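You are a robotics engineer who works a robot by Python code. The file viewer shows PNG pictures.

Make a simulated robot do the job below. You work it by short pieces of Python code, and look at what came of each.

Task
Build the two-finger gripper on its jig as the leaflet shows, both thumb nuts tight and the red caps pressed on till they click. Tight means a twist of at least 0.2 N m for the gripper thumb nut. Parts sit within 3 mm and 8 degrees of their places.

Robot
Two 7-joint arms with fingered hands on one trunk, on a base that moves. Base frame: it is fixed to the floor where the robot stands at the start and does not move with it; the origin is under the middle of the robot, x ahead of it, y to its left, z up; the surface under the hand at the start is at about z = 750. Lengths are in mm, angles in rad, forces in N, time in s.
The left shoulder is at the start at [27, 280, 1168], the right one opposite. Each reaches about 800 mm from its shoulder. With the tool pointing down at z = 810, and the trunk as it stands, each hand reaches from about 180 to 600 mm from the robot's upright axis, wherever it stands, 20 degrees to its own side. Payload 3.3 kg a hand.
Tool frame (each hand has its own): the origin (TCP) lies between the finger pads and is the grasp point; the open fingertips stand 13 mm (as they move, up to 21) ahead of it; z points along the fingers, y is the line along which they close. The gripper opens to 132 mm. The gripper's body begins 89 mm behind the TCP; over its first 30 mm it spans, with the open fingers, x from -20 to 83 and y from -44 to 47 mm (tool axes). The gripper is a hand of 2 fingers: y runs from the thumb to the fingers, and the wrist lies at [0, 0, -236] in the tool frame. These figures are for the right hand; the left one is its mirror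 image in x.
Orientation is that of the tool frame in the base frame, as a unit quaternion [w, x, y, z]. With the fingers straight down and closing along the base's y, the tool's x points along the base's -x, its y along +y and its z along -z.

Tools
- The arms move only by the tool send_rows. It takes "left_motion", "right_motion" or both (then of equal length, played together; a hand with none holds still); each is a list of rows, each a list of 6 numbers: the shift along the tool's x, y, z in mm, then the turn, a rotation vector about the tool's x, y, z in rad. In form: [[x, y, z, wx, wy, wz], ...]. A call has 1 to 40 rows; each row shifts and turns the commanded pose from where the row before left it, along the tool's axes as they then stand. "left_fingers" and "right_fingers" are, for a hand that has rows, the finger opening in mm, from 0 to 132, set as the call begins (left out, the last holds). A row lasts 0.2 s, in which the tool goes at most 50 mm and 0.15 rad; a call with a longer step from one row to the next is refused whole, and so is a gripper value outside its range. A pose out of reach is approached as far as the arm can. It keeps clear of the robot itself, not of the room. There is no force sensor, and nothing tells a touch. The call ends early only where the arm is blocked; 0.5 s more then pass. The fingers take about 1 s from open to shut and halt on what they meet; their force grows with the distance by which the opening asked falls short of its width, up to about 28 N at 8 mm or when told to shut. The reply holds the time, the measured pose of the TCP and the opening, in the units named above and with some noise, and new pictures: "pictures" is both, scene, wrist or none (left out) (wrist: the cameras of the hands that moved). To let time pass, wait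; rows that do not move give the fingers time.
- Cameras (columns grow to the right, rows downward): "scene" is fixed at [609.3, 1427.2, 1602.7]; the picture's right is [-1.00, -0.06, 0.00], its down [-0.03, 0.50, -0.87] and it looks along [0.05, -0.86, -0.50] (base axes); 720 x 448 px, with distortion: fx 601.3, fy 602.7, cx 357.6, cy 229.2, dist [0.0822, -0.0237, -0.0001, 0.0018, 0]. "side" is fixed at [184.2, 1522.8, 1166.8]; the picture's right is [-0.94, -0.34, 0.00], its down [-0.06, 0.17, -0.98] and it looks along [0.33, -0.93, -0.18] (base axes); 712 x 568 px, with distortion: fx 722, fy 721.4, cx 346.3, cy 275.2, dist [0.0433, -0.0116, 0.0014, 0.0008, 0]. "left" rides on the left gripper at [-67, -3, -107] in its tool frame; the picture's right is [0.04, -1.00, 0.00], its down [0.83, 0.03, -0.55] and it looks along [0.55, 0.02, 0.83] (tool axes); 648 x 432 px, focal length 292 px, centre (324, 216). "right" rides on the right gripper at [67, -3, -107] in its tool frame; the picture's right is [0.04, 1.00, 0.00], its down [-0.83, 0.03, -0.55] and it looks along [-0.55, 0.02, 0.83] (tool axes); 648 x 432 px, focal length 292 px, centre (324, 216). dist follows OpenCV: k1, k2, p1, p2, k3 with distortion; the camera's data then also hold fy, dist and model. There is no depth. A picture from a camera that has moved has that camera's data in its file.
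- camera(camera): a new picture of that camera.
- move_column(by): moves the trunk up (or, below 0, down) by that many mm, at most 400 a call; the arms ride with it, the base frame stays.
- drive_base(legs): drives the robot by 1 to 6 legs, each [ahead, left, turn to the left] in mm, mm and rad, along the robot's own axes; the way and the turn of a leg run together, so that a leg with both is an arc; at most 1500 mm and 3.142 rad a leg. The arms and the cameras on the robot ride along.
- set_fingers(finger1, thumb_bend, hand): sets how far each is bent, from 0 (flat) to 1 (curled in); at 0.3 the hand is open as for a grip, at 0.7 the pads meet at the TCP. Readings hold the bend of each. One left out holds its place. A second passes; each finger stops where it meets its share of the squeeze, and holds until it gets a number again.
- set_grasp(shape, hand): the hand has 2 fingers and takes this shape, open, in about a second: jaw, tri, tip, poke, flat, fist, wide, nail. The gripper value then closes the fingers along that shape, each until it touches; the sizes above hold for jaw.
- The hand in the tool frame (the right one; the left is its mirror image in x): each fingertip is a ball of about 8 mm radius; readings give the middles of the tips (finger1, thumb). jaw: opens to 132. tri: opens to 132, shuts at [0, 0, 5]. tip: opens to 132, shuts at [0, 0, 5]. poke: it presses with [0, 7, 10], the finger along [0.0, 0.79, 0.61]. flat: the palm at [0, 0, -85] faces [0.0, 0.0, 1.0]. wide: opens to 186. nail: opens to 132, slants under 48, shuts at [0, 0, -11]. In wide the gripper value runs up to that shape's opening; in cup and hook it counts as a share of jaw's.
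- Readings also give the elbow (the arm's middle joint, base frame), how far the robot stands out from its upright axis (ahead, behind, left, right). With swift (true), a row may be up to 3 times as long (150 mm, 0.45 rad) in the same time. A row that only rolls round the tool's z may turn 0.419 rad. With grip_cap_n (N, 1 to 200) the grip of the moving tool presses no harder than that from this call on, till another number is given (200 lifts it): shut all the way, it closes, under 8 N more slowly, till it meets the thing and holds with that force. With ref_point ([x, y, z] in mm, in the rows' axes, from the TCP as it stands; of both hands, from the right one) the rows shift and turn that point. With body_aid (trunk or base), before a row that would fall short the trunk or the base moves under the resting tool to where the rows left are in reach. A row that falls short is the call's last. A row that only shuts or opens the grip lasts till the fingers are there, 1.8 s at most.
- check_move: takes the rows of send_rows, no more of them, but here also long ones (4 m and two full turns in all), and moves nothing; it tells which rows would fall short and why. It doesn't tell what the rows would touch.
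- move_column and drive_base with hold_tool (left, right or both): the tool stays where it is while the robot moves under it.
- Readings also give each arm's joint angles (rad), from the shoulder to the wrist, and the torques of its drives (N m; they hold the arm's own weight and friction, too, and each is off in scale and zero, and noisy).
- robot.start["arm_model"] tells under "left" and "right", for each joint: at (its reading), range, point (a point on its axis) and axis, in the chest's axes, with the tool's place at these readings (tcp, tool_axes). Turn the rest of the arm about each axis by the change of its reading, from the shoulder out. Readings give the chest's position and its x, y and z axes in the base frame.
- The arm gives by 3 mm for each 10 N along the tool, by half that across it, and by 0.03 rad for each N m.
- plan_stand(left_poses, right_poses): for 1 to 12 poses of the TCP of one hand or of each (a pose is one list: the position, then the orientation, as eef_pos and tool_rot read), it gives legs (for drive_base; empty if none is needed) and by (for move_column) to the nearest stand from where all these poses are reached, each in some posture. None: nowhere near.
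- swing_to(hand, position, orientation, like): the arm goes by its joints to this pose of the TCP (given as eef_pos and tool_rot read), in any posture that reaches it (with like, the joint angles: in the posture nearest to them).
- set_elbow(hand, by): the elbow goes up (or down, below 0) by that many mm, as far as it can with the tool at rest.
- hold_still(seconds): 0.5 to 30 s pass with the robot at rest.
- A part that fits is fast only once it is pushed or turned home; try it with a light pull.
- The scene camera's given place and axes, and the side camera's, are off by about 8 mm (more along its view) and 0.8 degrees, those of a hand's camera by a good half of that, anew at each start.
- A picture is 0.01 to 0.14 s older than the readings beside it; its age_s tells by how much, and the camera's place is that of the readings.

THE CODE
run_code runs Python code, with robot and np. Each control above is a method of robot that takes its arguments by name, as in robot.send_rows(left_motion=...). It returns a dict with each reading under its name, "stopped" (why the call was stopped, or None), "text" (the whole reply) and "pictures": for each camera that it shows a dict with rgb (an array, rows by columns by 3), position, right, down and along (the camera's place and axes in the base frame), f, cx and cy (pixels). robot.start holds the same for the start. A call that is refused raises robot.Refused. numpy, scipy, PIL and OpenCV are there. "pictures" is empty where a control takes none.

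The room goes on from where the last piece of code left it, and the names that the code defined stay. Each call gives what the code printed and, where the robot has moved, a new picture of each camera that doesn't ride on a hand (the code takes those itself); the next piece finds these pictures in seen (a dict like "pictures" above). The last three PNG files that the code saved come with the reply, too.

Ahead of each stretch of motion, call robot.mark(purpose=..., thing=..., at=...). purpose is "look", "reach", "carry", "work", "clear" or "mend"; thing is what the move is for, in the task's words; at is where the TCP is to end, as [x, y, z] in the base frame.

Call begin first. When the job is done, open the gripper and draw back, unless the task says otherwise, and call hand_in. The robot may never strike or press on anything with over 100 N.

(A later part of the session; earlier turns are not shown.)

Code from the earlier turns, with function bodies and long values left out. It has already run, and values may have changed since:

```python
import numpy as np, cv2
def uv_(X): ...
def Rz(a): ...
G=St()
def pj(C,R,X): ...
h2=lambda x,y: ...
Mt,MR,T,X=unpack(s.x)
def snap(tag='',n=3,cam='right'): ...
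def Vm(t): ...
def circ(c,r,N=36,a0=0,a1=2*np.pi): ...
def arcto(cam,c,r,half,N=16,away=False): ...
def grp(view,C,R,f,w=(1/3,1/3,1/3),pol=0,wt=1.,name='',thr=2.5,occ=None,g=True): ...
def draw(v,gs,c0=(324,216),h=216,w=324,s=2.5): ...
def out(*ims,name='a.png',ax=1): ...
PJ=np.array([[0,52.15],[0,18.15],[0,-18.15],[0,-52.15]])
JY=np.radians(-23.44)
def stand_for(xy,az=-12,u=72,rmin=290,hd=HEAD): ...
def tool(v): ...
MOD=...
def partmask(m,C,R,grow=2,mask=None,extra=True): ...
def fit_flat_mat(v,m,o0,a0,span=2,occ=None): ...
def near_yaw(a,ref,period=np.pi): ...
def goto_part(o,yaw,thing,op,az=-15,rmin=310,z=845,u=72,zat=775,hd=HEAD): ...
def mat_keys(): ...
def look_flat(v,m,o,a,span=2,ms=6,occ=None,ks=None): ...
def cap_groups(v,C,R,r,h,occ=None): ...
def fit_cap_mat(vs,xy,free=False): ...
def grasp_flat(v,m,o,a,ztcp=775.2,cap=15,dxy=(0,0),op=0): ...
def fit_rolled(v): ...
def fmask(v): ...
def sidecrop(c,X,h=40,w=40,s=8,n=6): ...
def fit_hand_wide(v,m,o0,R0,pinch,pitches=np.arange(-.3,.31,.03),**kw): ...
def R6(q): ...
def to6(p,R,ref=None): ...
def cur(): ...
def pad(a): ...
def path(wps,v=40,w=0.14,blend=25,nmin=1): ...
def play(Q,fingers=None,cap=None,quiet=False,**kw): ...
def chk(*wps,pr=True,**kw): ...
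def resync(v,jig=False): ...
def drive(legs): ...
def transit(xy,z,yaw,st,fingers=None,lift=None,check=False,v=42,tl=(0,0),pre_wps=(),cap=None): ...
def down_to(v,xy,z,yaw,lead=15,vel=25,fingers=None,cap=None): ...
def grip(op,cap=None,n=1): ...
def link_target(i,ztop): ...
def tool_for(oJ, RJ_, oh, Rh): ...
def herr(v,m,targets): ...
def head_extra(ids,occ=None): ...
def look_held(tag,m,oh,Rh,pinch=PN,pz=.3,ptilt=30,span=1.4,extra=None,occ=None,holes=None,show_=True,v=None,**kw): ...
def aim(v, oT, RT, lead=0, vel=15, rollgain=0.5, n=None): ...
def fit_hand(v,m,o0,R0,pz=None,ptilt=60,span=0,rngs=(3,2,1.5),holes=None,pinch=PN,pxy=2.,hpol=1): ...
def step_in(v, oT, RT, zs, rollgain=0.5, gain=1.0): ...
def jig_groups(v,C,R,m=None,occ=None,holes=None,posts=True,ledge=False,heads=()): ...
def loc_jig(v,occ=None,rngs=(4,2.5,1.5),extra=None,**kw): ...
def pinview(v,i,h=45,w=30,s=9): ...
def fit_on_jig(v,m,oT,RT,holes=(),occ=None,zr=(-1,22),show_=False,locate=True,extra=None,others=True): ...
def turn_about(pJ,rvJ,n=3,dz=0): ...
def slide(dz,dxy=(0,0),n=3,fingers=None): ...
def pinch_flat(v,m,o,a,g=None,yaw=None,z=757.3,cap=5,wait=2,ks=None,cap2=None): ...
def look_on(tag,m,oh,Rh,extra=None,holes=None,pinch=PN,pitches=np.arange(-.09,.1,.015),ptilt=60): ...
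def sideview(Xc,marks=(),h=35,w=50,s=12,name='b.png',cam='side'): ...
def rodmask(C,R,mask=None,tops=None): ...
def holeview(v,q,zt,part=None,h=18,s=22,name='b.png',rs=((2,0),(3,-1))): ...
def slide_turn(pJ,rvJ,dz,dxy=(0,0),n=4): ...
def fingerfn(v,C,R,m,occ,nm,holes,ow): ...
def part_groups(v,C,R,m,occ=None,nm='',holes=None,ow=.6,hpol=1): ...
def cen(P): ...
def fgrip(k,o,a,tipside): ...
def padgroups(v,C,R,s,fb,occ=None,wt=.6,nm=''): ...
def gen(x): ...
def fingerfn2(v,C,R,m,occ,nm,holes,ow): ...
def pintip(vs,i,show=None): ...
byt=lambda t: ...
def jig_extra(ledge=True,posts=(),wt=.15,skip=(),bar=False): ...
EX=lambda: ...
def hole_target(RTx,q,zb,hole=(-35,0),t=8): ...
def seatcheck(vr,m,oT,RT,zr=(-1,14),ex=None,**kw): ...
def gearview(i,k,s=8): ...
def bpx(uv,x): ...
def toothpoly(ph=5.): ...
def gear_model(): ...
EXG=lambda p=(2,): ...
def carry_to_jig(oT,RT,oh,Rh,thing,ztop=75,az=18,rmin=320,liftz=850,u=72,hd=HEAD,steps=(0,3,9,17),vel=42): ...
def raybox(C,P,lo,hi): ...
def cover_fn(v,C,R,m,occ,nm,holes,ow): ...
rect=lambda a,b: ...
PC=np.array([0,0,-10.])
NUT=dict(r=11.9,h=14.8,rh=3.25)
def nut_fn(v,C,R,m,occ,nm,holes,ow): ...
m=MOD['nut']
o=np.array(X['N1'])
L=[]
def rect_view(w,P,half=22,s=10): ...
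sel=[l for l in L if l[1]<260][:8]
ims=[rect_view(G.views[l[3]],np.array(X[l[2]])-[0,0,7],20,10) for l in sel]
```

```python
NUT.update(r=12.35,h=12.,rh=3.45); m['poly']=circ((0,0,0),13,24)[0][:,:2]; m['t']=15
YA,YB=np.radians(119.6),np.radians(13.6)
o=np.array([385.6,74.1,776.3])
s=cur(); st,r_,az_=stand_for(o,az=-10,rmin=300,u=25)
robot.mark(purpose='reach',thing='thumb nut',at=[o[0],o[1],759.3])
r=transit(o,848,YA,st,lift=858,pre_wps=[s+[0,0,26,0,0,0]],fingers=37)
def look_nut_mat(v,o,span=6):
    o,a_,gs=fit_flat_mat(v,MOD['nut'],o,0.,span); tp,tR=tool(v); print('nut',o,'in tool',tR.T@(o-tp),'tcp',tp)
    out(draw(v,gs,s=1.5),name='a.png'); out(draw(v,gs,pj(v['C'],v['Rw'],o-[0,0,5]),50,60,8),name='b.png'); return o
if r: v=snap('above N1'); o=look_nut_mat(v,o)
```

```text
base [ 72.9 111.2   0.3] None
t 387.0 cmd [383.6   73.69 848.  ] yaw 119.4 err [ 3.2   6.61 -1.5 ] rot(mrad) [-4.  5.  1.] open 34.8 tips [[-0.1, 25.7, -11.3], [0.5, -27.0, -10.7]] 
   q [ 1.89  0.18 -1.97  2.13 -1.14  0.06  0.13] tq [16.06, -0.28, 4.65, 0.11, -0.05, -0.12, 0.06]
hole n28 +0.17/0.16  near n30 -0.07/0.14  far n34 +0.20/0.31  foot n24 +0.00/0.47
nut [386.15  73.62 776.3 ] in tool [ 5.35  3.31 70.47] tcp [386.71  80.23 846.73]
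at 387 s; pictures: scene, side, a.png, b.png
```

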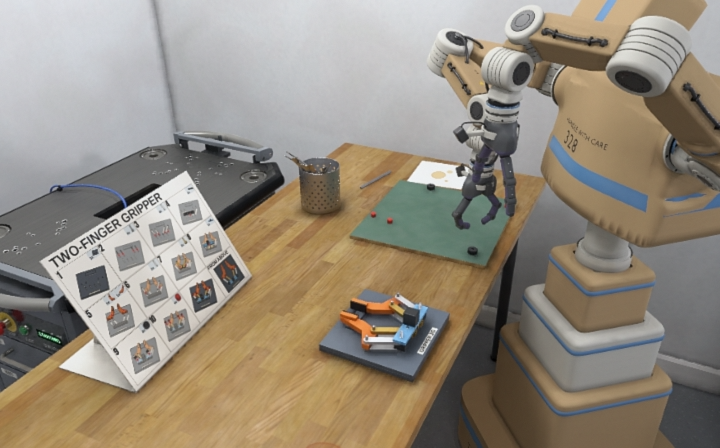

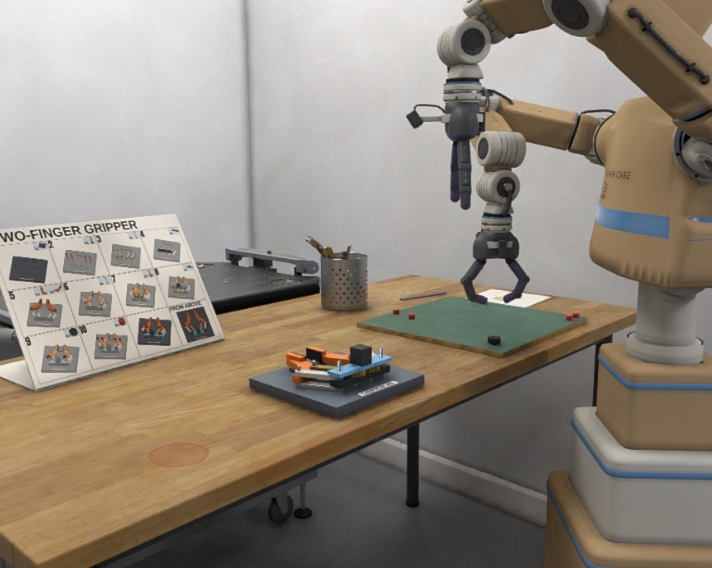

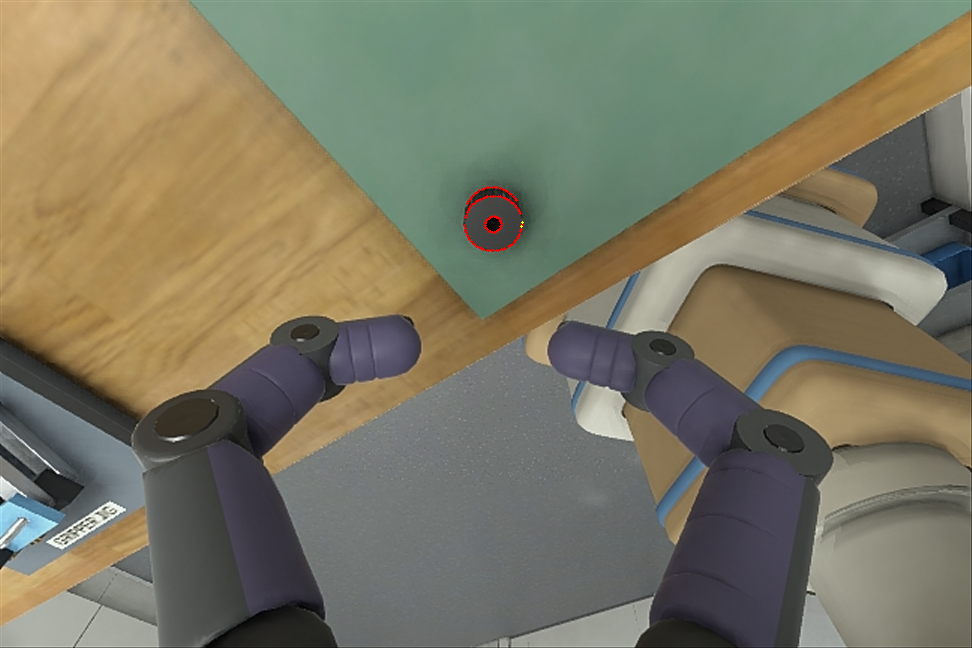

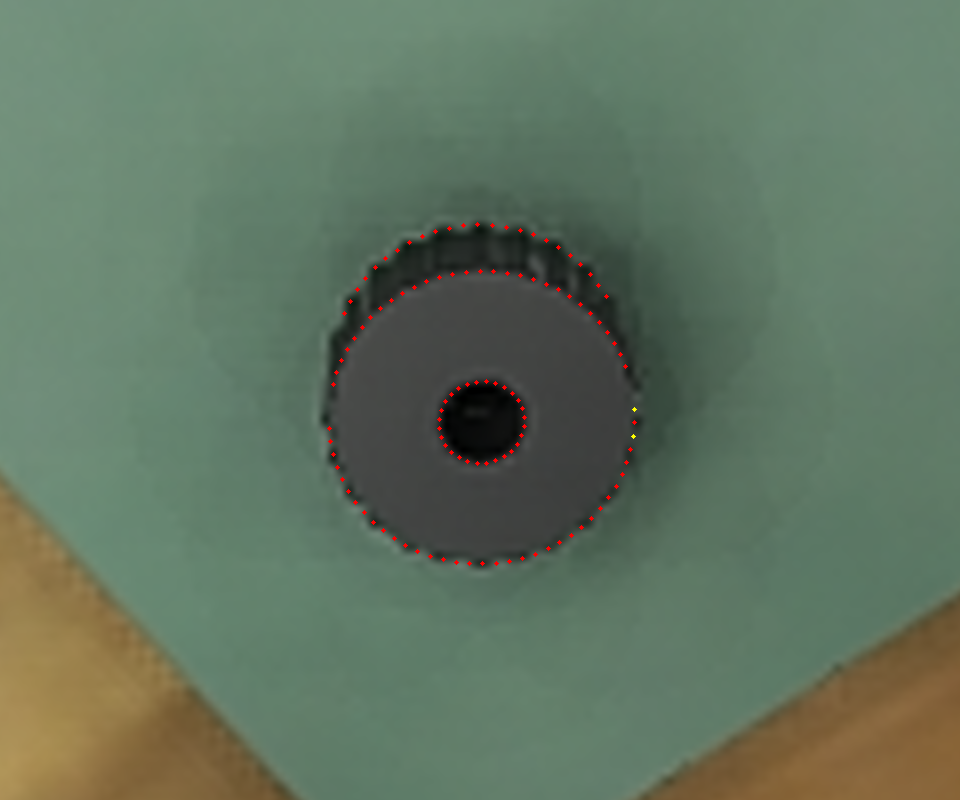

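```python
ty=np.array([-np.sin(YA),np.cos(YA),0])
down_to(v,o+.6*ty,772,YA)
v=snap('N1 low'); o=look_nut_mat(v,o,3.5)
```

```text
t 389.0 cmd [385.63  73.32 772.  ] yaw 119.6 err [-1.03 -1.82  0.8 ] rot(mrad) [ 4.  2. -2.] open 34.8 tips [[-0.1, 25.7, -11.3], [0.5, -27.0, -10.7]] 
   q [ 1.69  0.17 -2.09  2.04 -1.08 -0.15  0.04] tq [16.49, -0.4, 3.93, 1.41, -0.02, -0.06, 0.09]
hole n28 +0.21/0.35  near n30 +0.10/0.21  far n36 +0.00/0.39  foot n24 -0.51/0.58
nut [385.46  73.42 776.3 ] in tool [-1.19 -1.59 -3.32] tcp [384.66  71.61 772.98]
at 389 s; pictures: scene, side, a.png, b.png
```

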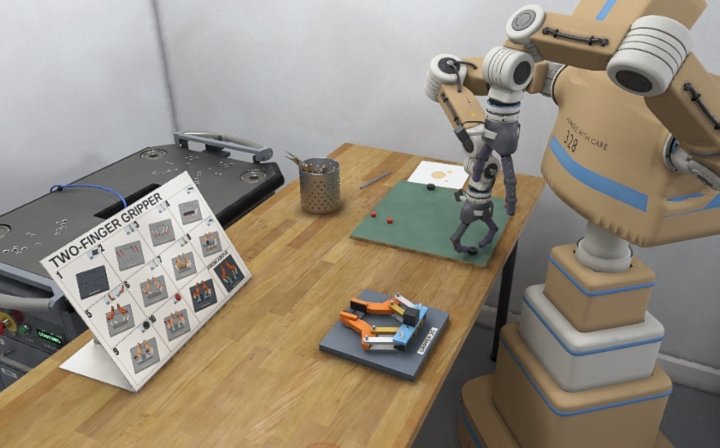

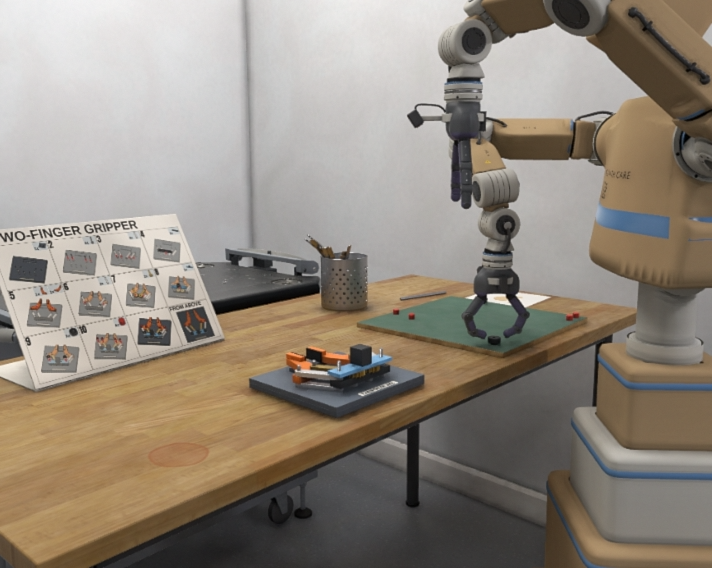

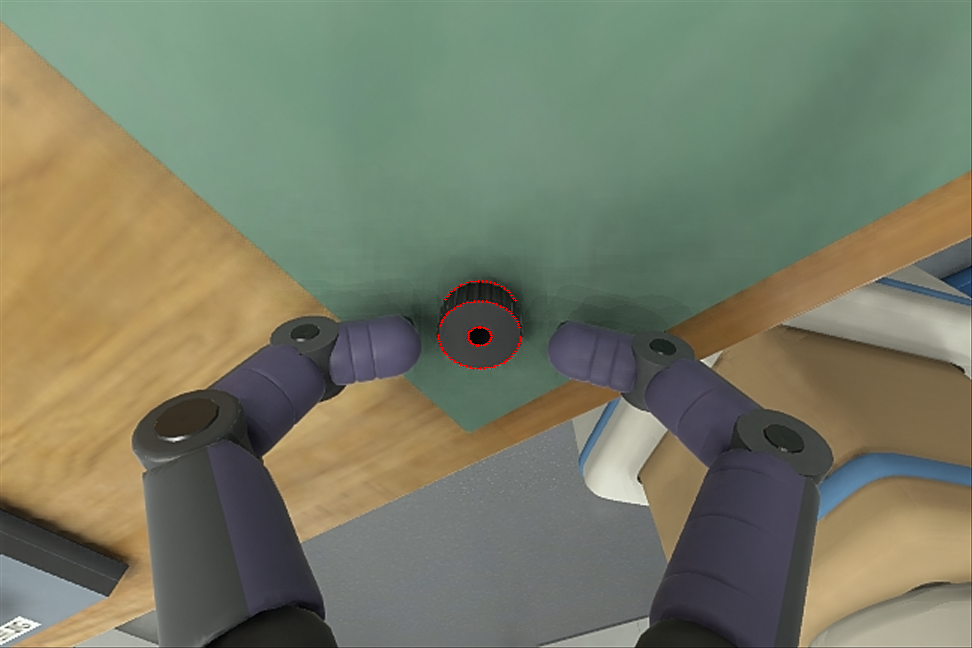

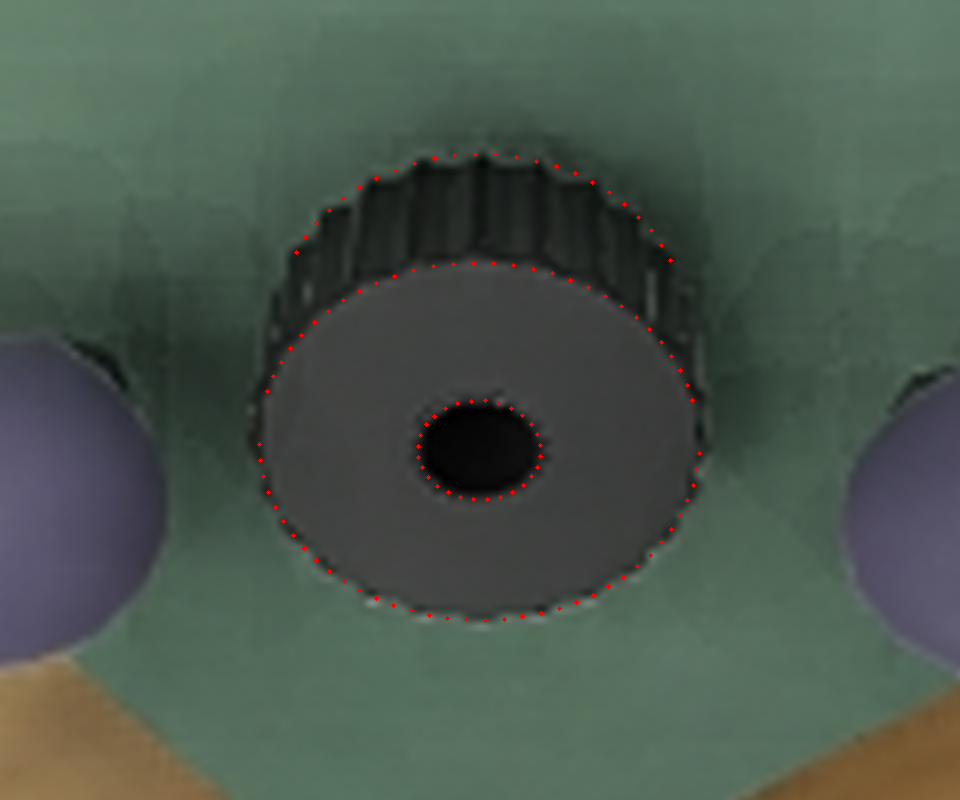

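```python
resync(v); s=cur(); g=o+.6*ty; t=np.r_[g[:2],759.0,YA,0,0]
play([np.r_[t[:2],s[2]+(t[2]-s[2])*k,t[3:]] for k in (.2,.55,.85,1)])
grip(0,5); grip(0,9,2)
vg=snap('N1 gripped'); o=look_nut_mat(vg,o,2.8); tp,tR=tool(vg); oh,Rh=tR.T@(o-tp),tR.T@Rz(YA)
G.zp=(oh[2],.5); G.rollsd=25
oh,Rh=fit_hand(vg,m,oh,Rh,pinch=PC,ptilt=60)
```

```text
t 390.1 cmd [384.94  73.12 759.  ] yaw 119.6 err [ 0.06  1.28 -0.5 ] rot(mrad) [ 4.  2. -2.] open 35.4 tips [[-0.1, 25.7, -11.3], [0.5, -27.0, -10.7]] 
   q [ 1.66  0.16 -2.11  2.   -1.06 -0.17  0.01] tq [14.82, -0.93, 3.91, 1.1, 0.19, -0.14, 0.04]
t 390.8 cmd [384.94  73.12 759.  ] yaw 119.6 err [ 0.16  1.38 -0.4 ] rot(mrad) [ 4.  2. -2.] open 24.2 tips [[0.0, 19.2, -11.7], [-0.1, -20.8, -11.3]] 
   q [ 1.66  0.16 -2.11  2.   -1.06 -0.17  0.01] tq [15.92, -0.84, 4.08, 1.36, -0.05, 0.0, 0.06]
t 391.6 cmd [384.94  73.12 759.  ] yaw 119.6 err [ 0.16  1.28 -0.8 ] rot(mrad) [ 4.  2. -2.] open 21.2 tips [[-0.5, 18.1, -10.5], [0.0, -21.6, -11.2]] 
   q [ 1.65  0.16 -2.11  2.   -1.06 -0.17  0.01] tq [16.19, -0.93, 4.01, 0.94, -0.03, 0.0, 0.05]
hole n28 -0.05/0.23  near n20 +0.21/0.17  far n27 -0.03/0.44  foot n21 -0.58/0.56
nut [386.6  73.5 776.3] in tool [  1.32  -1.12 -17.58] tcp [384.96  74.16 758.73]
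hole n28 -0.02/0.30  near n20 +0.13/0.21  far n27 -0.07/0.51  foot n23 -0.47/0.50
in hand o [  0.81  -1.12 -16.93] zp -16.93 pitch 11 roll 8 change [-0.61 -0.07  0.64] [  9.1 -14.   -0.3]
at 392 s; pictures: scene, side, a.png, b.png
```

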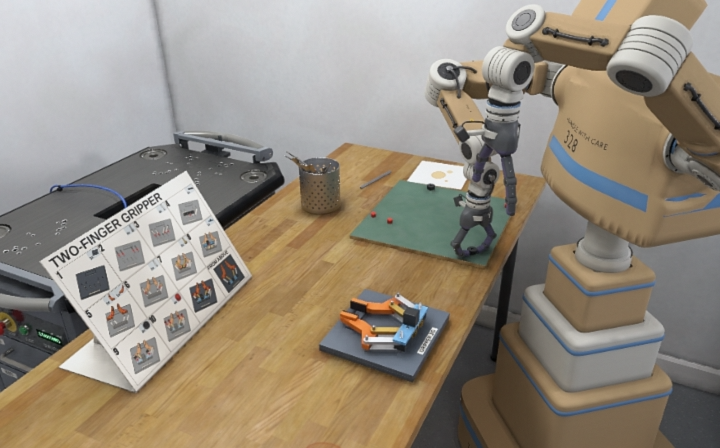

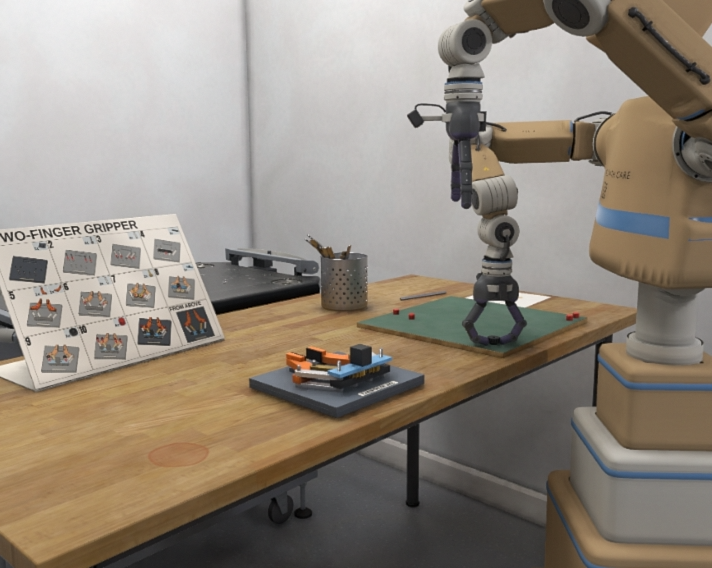

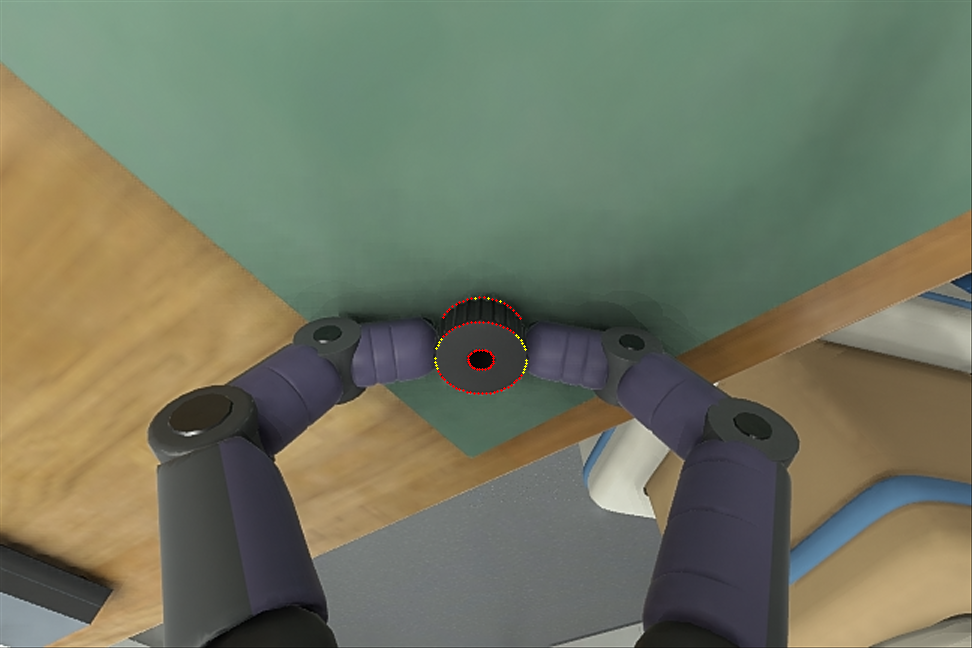

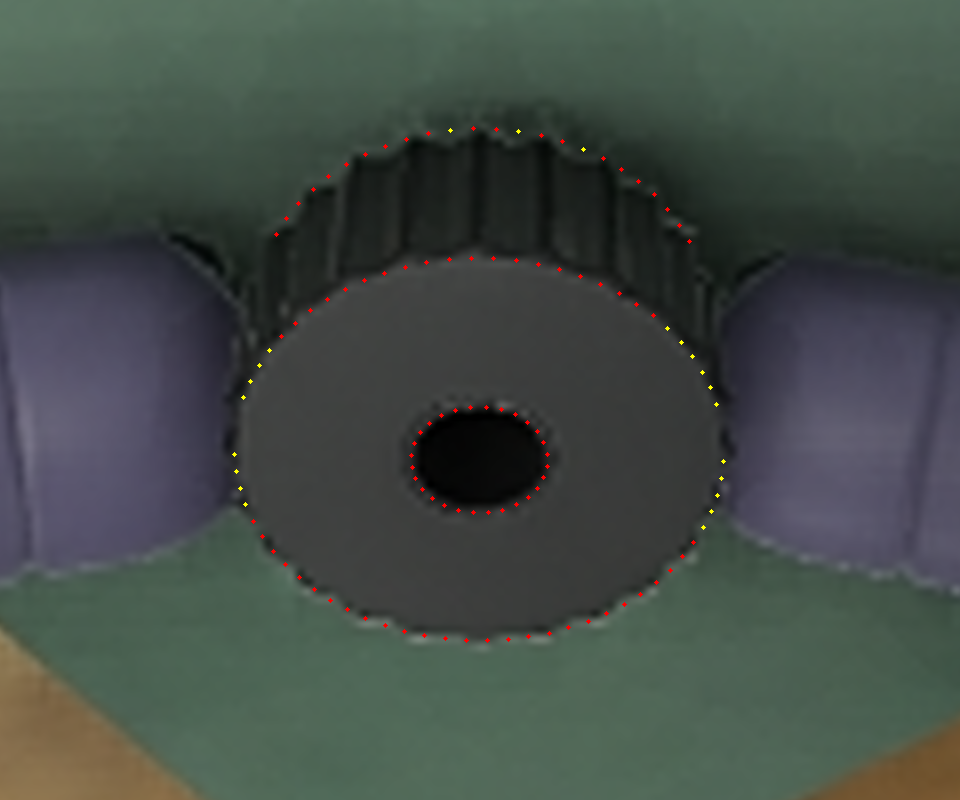

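```python
NUT['h']=11.6; G.zp=(-17.3,.4); oh=np.array([1.1,-1.12,-17.3]); Rh=tR.T@Rz(YA)
oT,RT=np.r_[PJ[0],49.1],Rz(YA-JY)
r=carry_to_jig(oT,RT,oh,Rh,'thumb nut',ztop=92,liftz=852,az=18,rmin=315,u=60)
EXN=lambda: jig_extra(posts=(),bar=False)
if r:
    v,oh,Rh=look_held('N1 above jig',m,oh,Rh,pinch=PC,extra=EXN(),ptilt=40)
    E=herr(v,m,[PJ[0]]); out(draw(v,v['pgs'],(321,232),50,60,8),name='b.png')
```

```text
stand [269.81 474.8    0.3 ] 315 34.214397060534125 q [574.92 463.   844.7    2.09   0.    -0.  ]
base [272.4 470.    0.3] None
t 396.8 cmd [577.49 457.59 844.7 ] yaw 119.4 err [-0.79  1.01 -0.4 ] rot(mrad) [-6. -1. -1.] open 21.2 tips [[0.6, 16.6, -11.0], [-0.6, -21.2, -10.9]] 
   q [ 1.87  0.11 -1.95  2.09 -1.15  0.06  0.16] tq [15.15, 0.06, 3.99, 0.32, -0.05, -0.13, 0.07]
hole n25 +0.13/0.43  near n18 +0.15/0.25  far n25 -0.04/0.23  foot n24 -0.08/0.70
in hand o [  1.47  -1.4  -17.31] zp -17.32 pitch 1 roll -7 change [ 0.33 -0.24 -0.02] [-5.4 -4.2  0.3]
e-x n30 -0.02/0.08  e+y n45 +0.03/0.08  e-y n11 +0.04/0.05  lab n9 +0.19/0.10  pl0 n8 +0.20/0.11  pl1 n12 -0.28/0.26  pl2 n14 +0.23/0.09  pl3 n5 -0.05/0.03  pl5 n42 +0.09/0.54  pl7 n45 -0.52/0.87  pl8 n6 +0.59/0.25  pl9 n60 +0.34/0.97  pl10 n28 +0.55/0.55  pl11 n93 -0.09/0.35
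jig fit d [-0.77 -1.41  0.36  3.11 -1.55 -1.86] sd [0.22 0.21 0.1  0.88 1.2  0.62] 
  tcpJ [ 1.22 47.72 75.08] tool-cmd [-1.69  0.4   0.38] [-3.7 -4.3 -3.3]
hole bottoms - pins: [[3.15, -4.28, 77.4]] tilt mrad [-1.  3.]
at 397 s; pictures: scene, side, a.png, b.png
```

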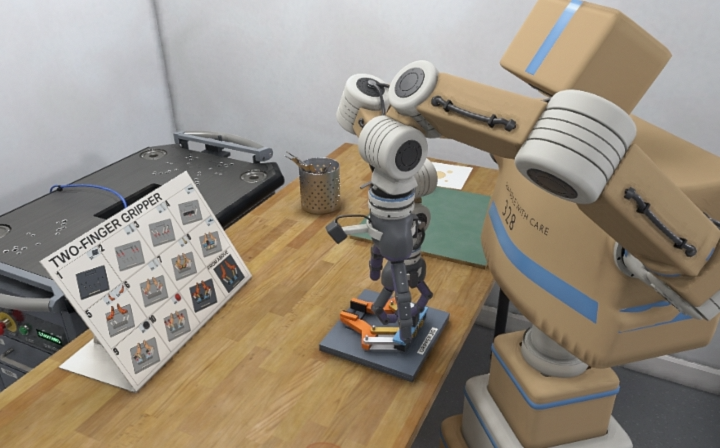

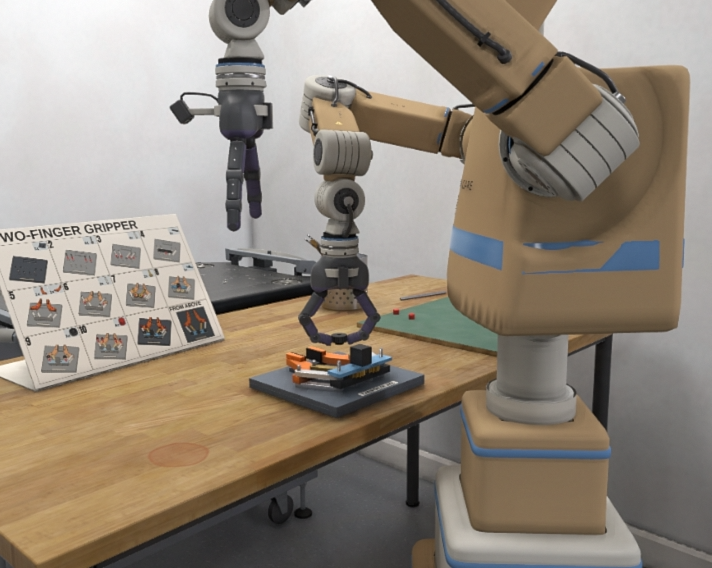

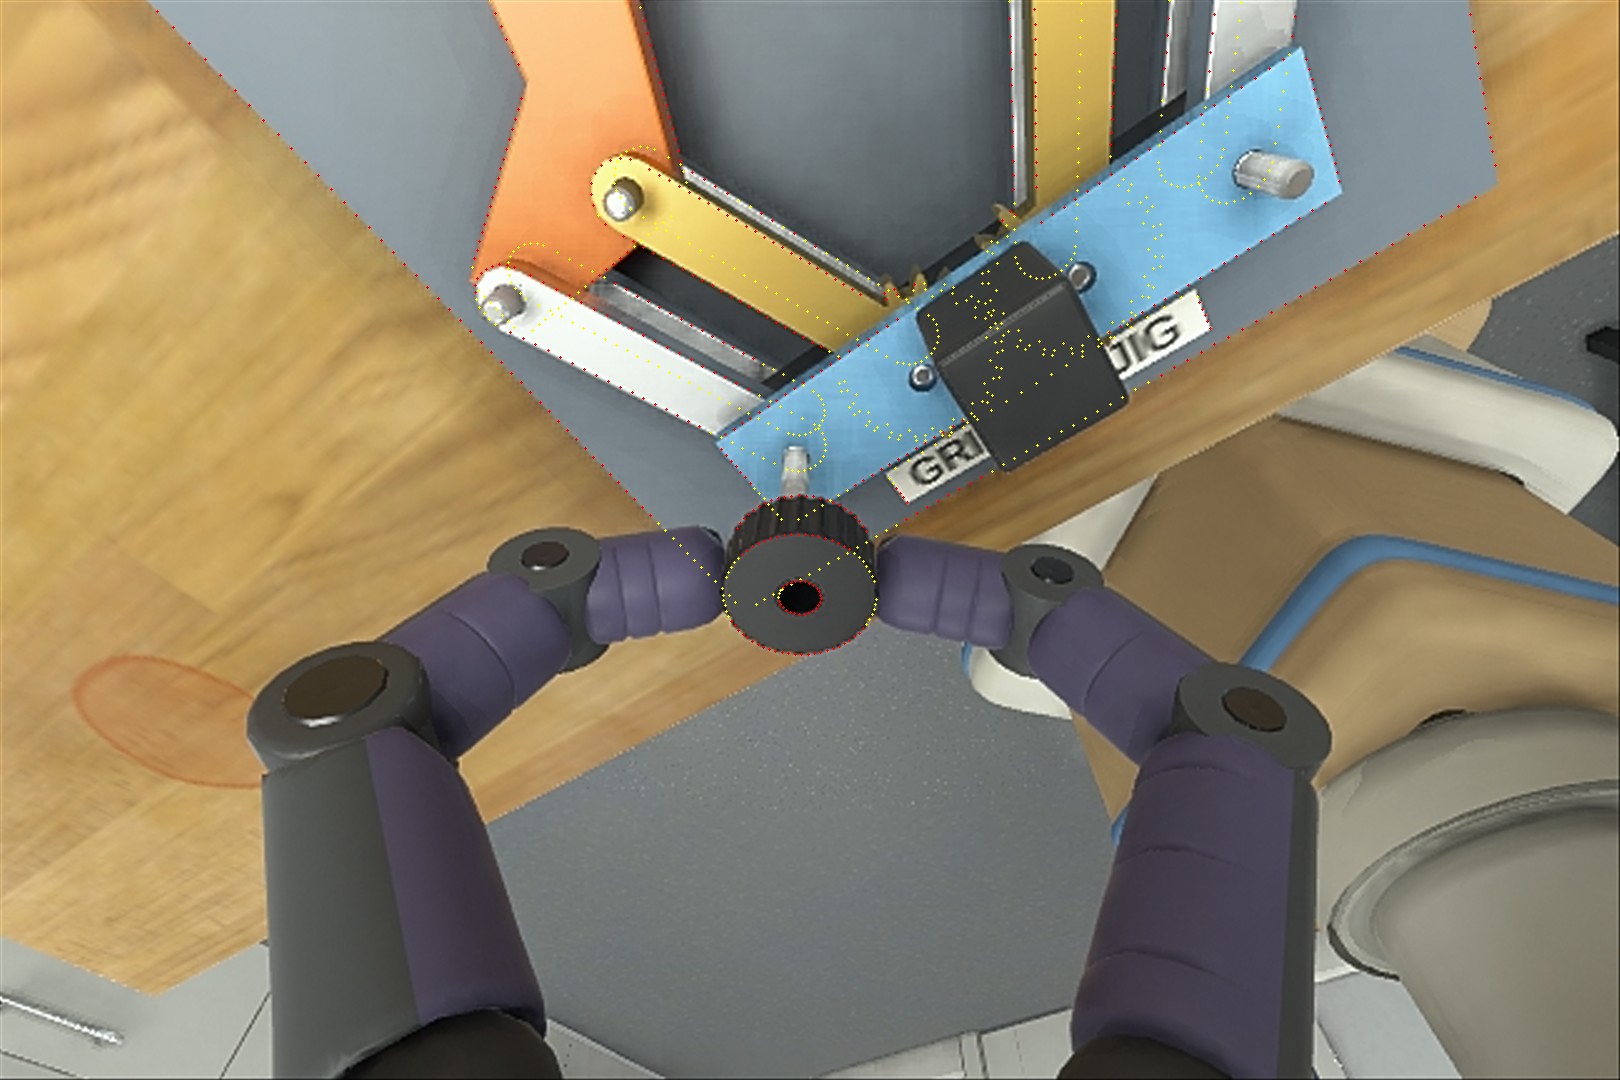

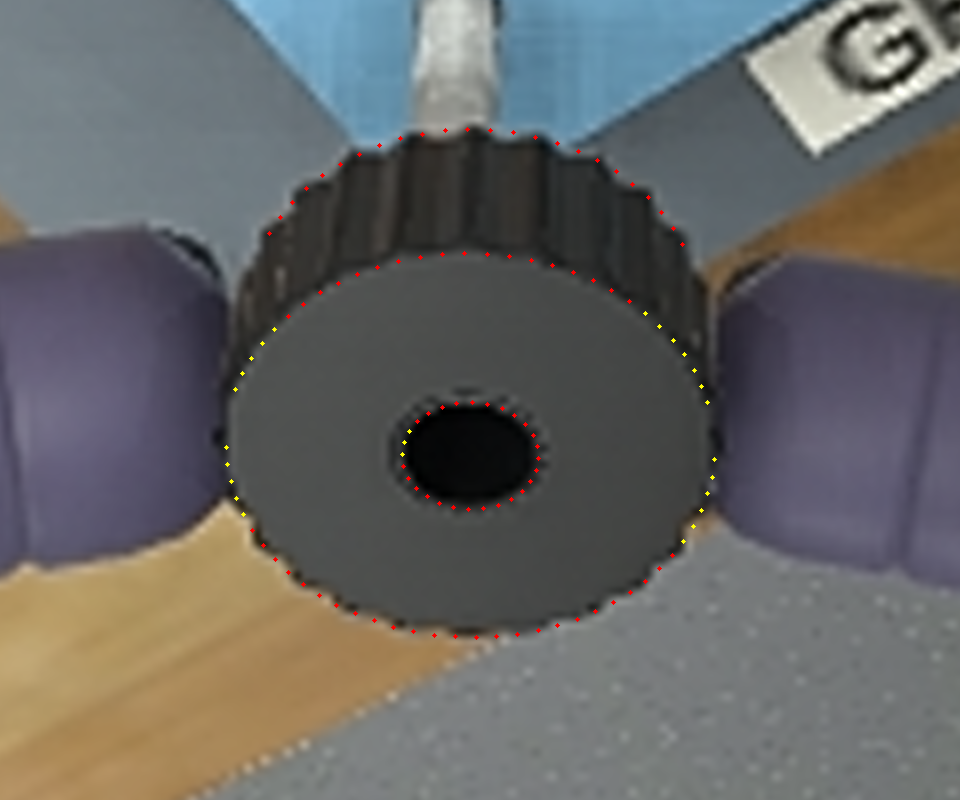

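```python
aim(v,np.r_[PJ[0],68.],RT,lead=11,vel=12,rollgain=.3)
v,oh,Rh=look_held('N1 near',m,oh,Rh,pinch=PC,extra=EXN(),ptilt=40)
E=herr(v,m,[PJ[0]])
```

```text
t 397.9 cmd [574.58 463.15 820.68] yaw 119.5 err [ 0.72  2.05 -0.08] rot(mrad) [-4.  4. -3.] open 21.2 tips [[0.6, 16.6, -11.0], [-0.6, -21.2, -10.9]] 
   q [ 1.81  0.08 -1.98  2.04 -1.13  0.01  0.14] tq [16.08, -0.49, 4.23, 0.59, 0.12, -0.16, 0.03]
hole n26 +0.12/0.42  near n18 +0.11/0.25  far n24 -0.06/0.23  foot n24 -0.17/0.70
in hand o [  1.47  -1.44 -17.29] zp -17.30 pitch 1 roll -7 change [-0.   -0.04  0.02] [-0.1 -0.3 -0.3]
e-x n27 -0.03/0.10  e+y n41 +0.04/0.07  e-y n6 +0.04/0.12  lab n4 +0.32/0.01  pl1 n10 -0.03/0.07  pl2 n15 +0.25/0.08  pl3 n3 +0.03/0.03  pl5 n35 -0.22/0.47  pl7 n42 -0.69/0.56  pl8 n1 +0.92/0.00  pl9 n61 +0.27/1.15  pl10 n21 +0.59/0.72  pl11 n74 -0.19/0.29
jig fit d [-0.87 -1.81  0.24  1.57 -0.85 -3.39] sd [0.19 0.17 0.09 0.8  1.17 0.64] 
  tcpJ [-2.64 52.38 50.88] tool-cmd [-0.46  0.65  0.2 ] [-2.8  1.  -5.4]
hole bottoms - pins: [[-0.68, 0.42, 53.18]] tilt mrad [-2.  5.]
at 398 s; pictures: scene, side, a.png
```

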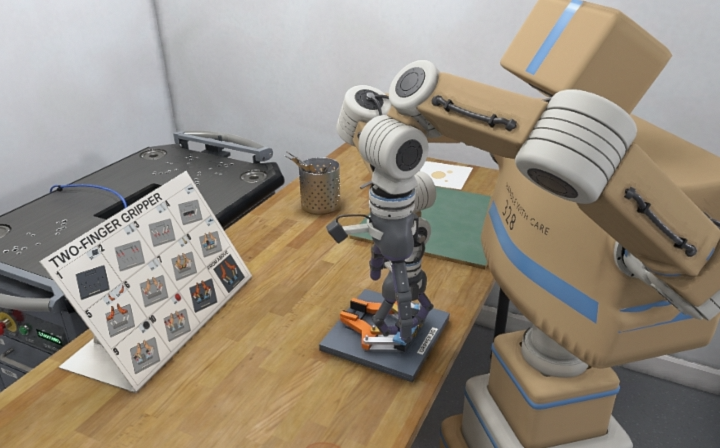

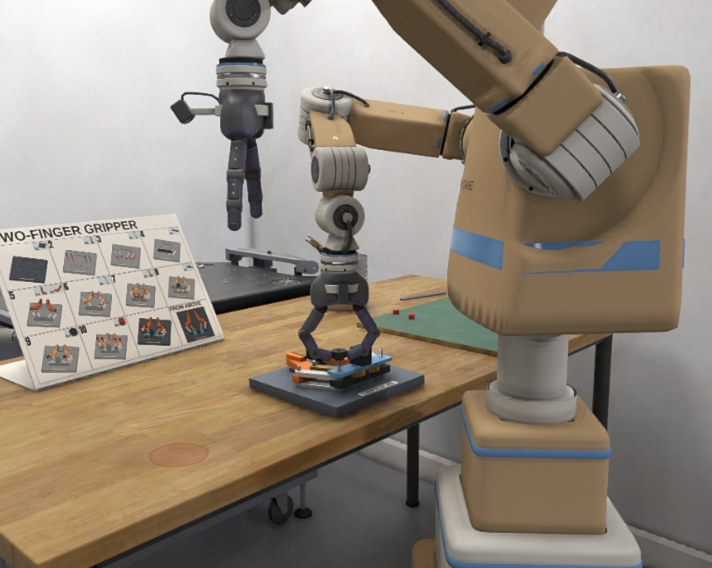

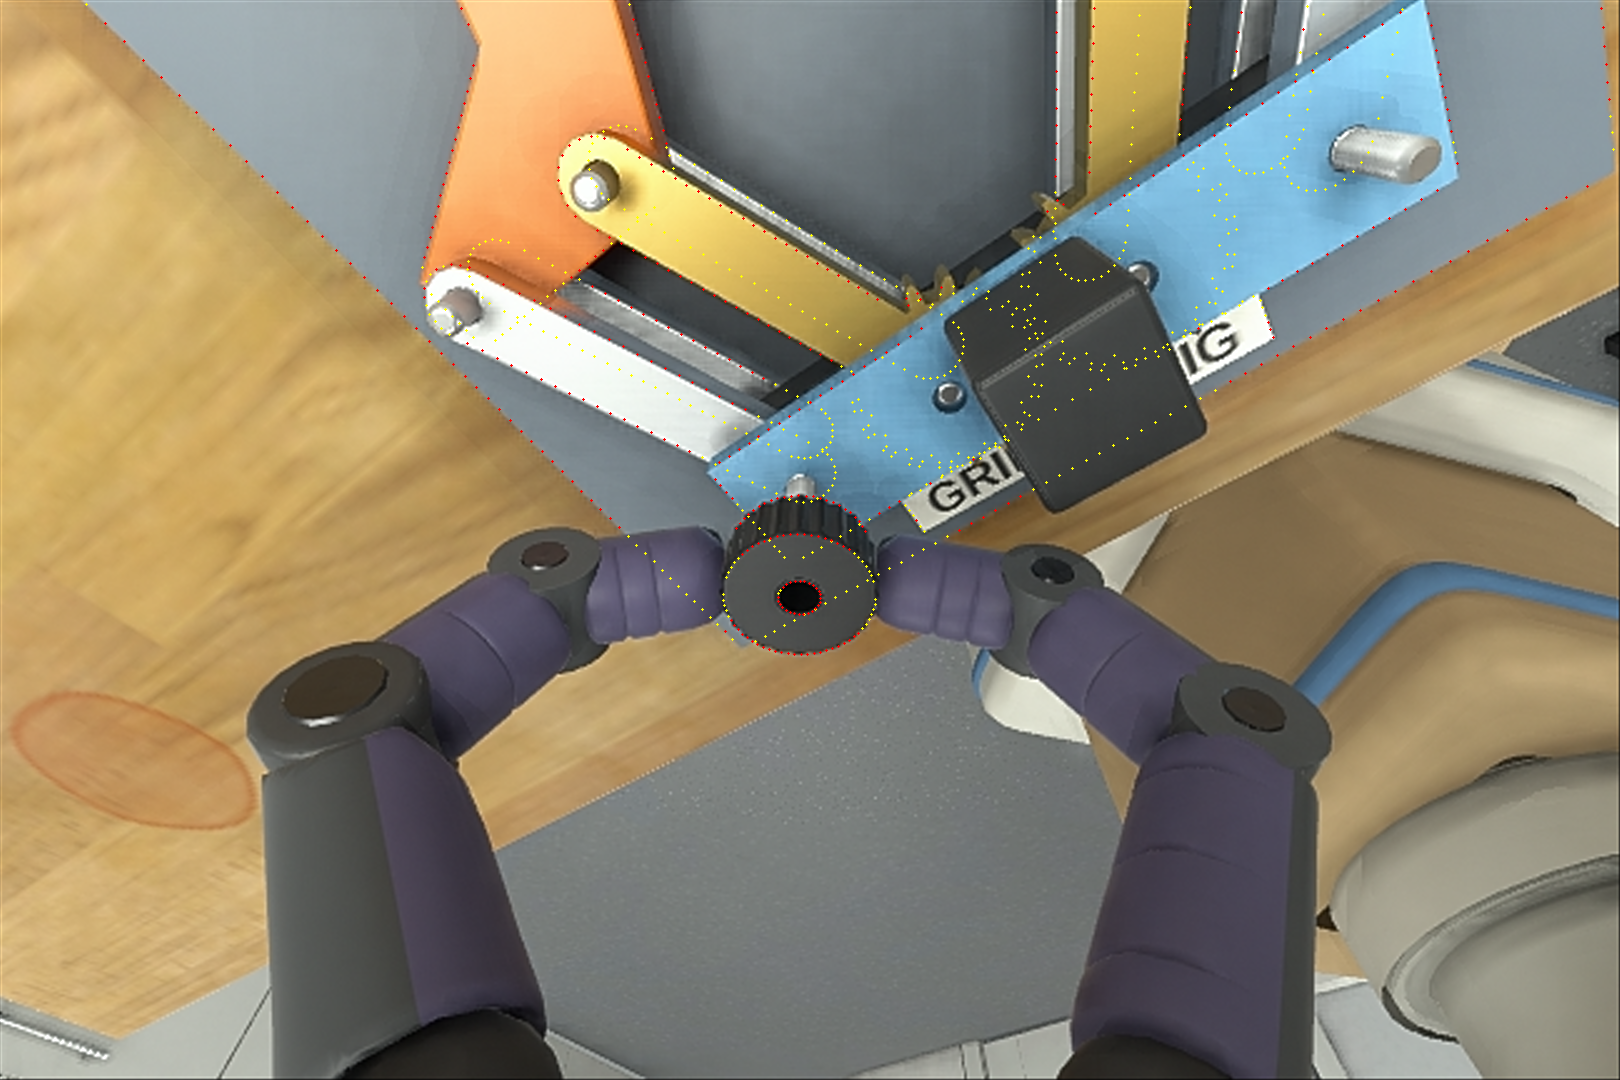

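```python
def nut_look(tag,post,img=True,holes=None,span=1.4):
    global oh,Rh,v,E
    v,oh,Rh=look_held(tag,MOD['nut'],oh,Rh,pinch=PC,extra=EXN(),ptilt=50,show_=False,holes=holes,span=span)
    E=herr(v,MOD['nut'],[post])
    if img: out(draw(v,v['pgs'],(321,215),85,130,5),name='b.png')
resync(v,True); s=cur(); d=Rz(JY)@np.r_[-.9*E[0,:2],0]
play([s+np.r_[d[:2],z_,0,0,0] for z_ in (-1,-3.5,-6)])
nut_look('N1 enter',PJ[0])
```

```text
t 398.8 cmd [574.53 463.21 814.88] yaw 119.2 err [2.07 0.89 1.12] rot(mrad) [0. 2. 2.] open 21.2 tips [[0.6, 16.6, -11.0], [-0.6, -21.2, -10.9]] 
   q [ 1.79  0.08 -2.    2.03 -1.13 -0.01  0.13] tq [14.94, 0.04, 4.5, 0.87, -0.04, -0.04, -0.04]
hole n28 +0.21/0.45  near n19 +0.14/0.33  far n24 -0.09/0.46  foot n24 -0.04/0.70
in hand o [  1.86  -1.46 -17.28] zp -17.41 pitch 68 roll -5 change [-0.09 -0.04 -0.1 ] [  1.8 -67.    0.7]
e-x n26 -0.01/0.11  e+y n42 +0.03/0.08  lab n3 +0.47/0.05  pl1 n10 -0.25/0.18  pl2 n15 +0.28/0.13  pl3 n3 -0.25/0.09  pl5 n37 -0.11/0.37  pl7 n43 -0.63/1.01  pl8 n3 +0.82/0.08  pl9 n61 +0.57/0.80  pl10 n22 +0.59/0.84  pl11 n74 -0.10/0.30
jig fit d [-1.15 -2.42 -0.16  0.3  -1.44 -2.59] sd [0.19 0.19 0.1  1.01 1.12 0.76] 
  tcpJ [-1.69 51.33 45.45] tool-cmd [ 0.03 -0.75  0.57] [-0.1 -0.5  0.1]
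hole bottoms - pins: [[-0.19, -0.22, 47.77]] tilt mrad [65.  2.]
at 399 s; pictures: scene, side, b.png
```

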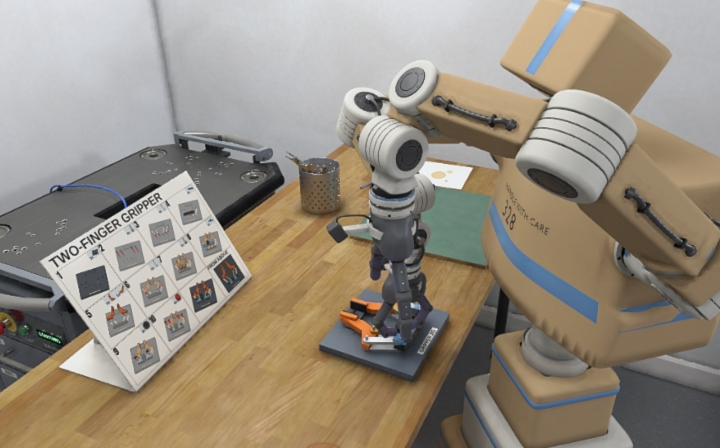

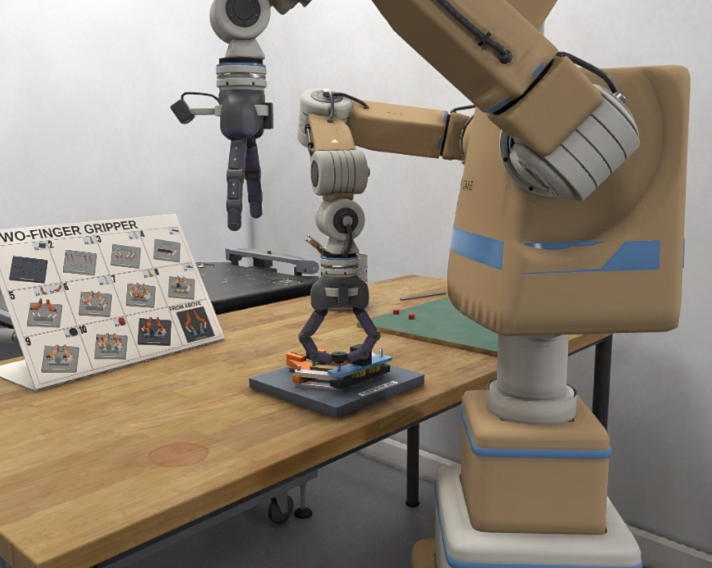

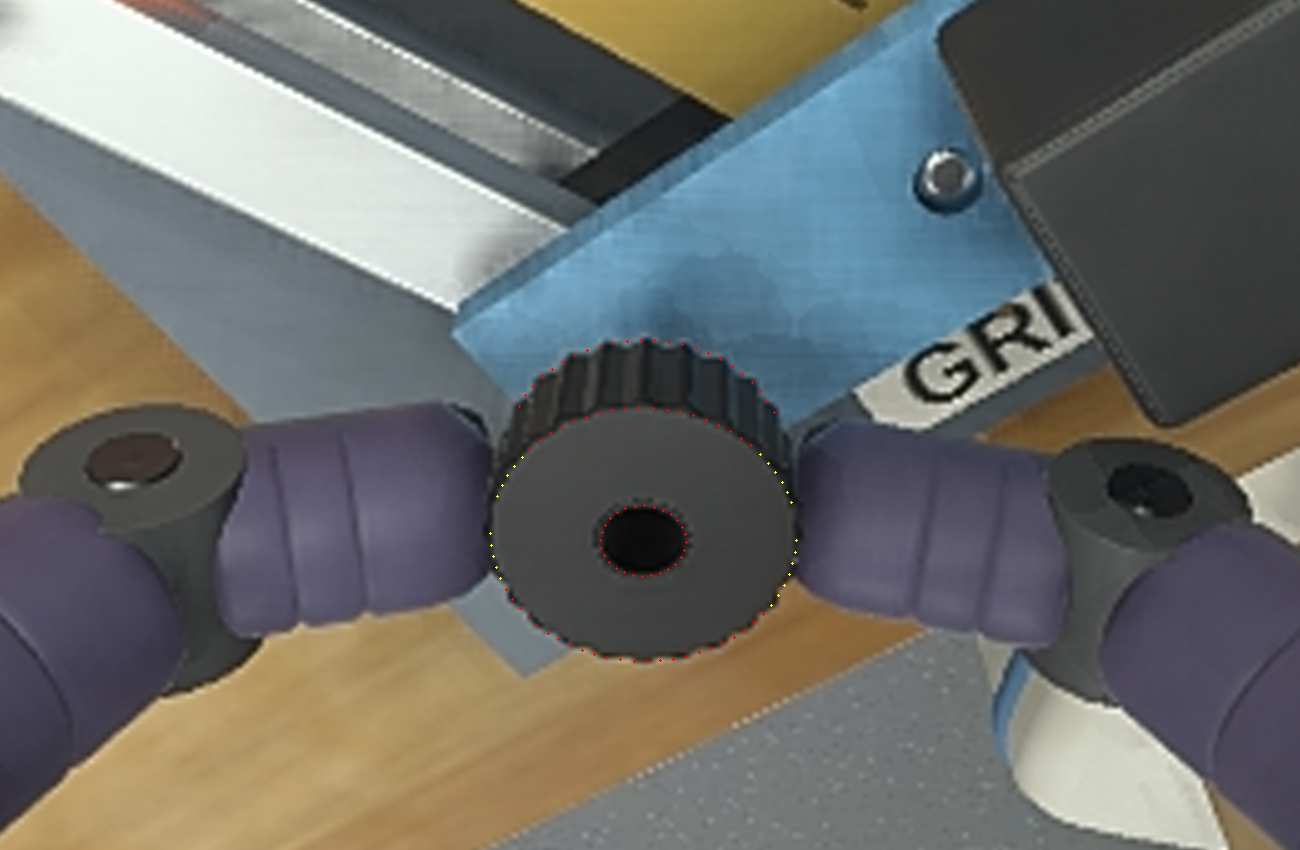

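```python
resync(v,True); s=cur(); d=Rz(JY)@np.r_[-.55,.6,0]
play([s+np.r_[d[:2],z_,0,0,0] for z_ in (-.3,-2,-4)])
nut_look('N1 enter2',PJ[0])
```

```text
t 399.8 cmd [574.3  463.23 811.45] yaw 119.2 err [0.9  1.37 0.05] rot(mrad) [-2.  1.  4.] open 18.9 tips [[0.2, 16.6, -11.0], [0.3, -19.9, -12.5]] 
   q [ 1.78  0.07 -2.    2.02 -1.12 -0.02  0.12] tq [16.7, 0.3, 3.69, -0.31, -0.46, -0.4, -0.02]
hole n27 +0.15/0.37  near n19 -0.11/0.29  far n20 -0.23/0.38  foot n19 -1.01/0.59
in hand o [  3.32  -1.15 -16.05] zp -16.03 pitch 18 roll 73 change [ 1.83 -0.26  1.4 ] [78.1 50.1  0.8]
e-x n28 -0.01/0.12  e+y n42 +0.03/0.06  lab n3 +0.31/0.05  pl1 n10 -0.26/0.19  pl2 n14 +0.23/0.12  pl3 n3 +0.02/0.13  pl5 n36 -0.11/0.40  pl7 n41 -0.67/1.04  pl8 n2 +0.73/0.00  pl9 n59 +0.69/0.75  pl10 n22 +0.57/0.94  pl11 n72 -0.11/0.23
jig fit d [ 0.04 -2.23 -0.53  1.64  1.21 -1.71] sd [0.17 0.18 0.09 0.95 0.97 0.69] 
  tcpJ [-1.97 51.47 40.99] tool-cmd [ 0.07 -0.54 -0.47] [-0.   1.4  1.1]
hole bottoms - pins: [[1.81, -0.75, 42.09]] tilt mrad [ 15. -74.]
at 400 s; pictures: scene, side, b.png
```

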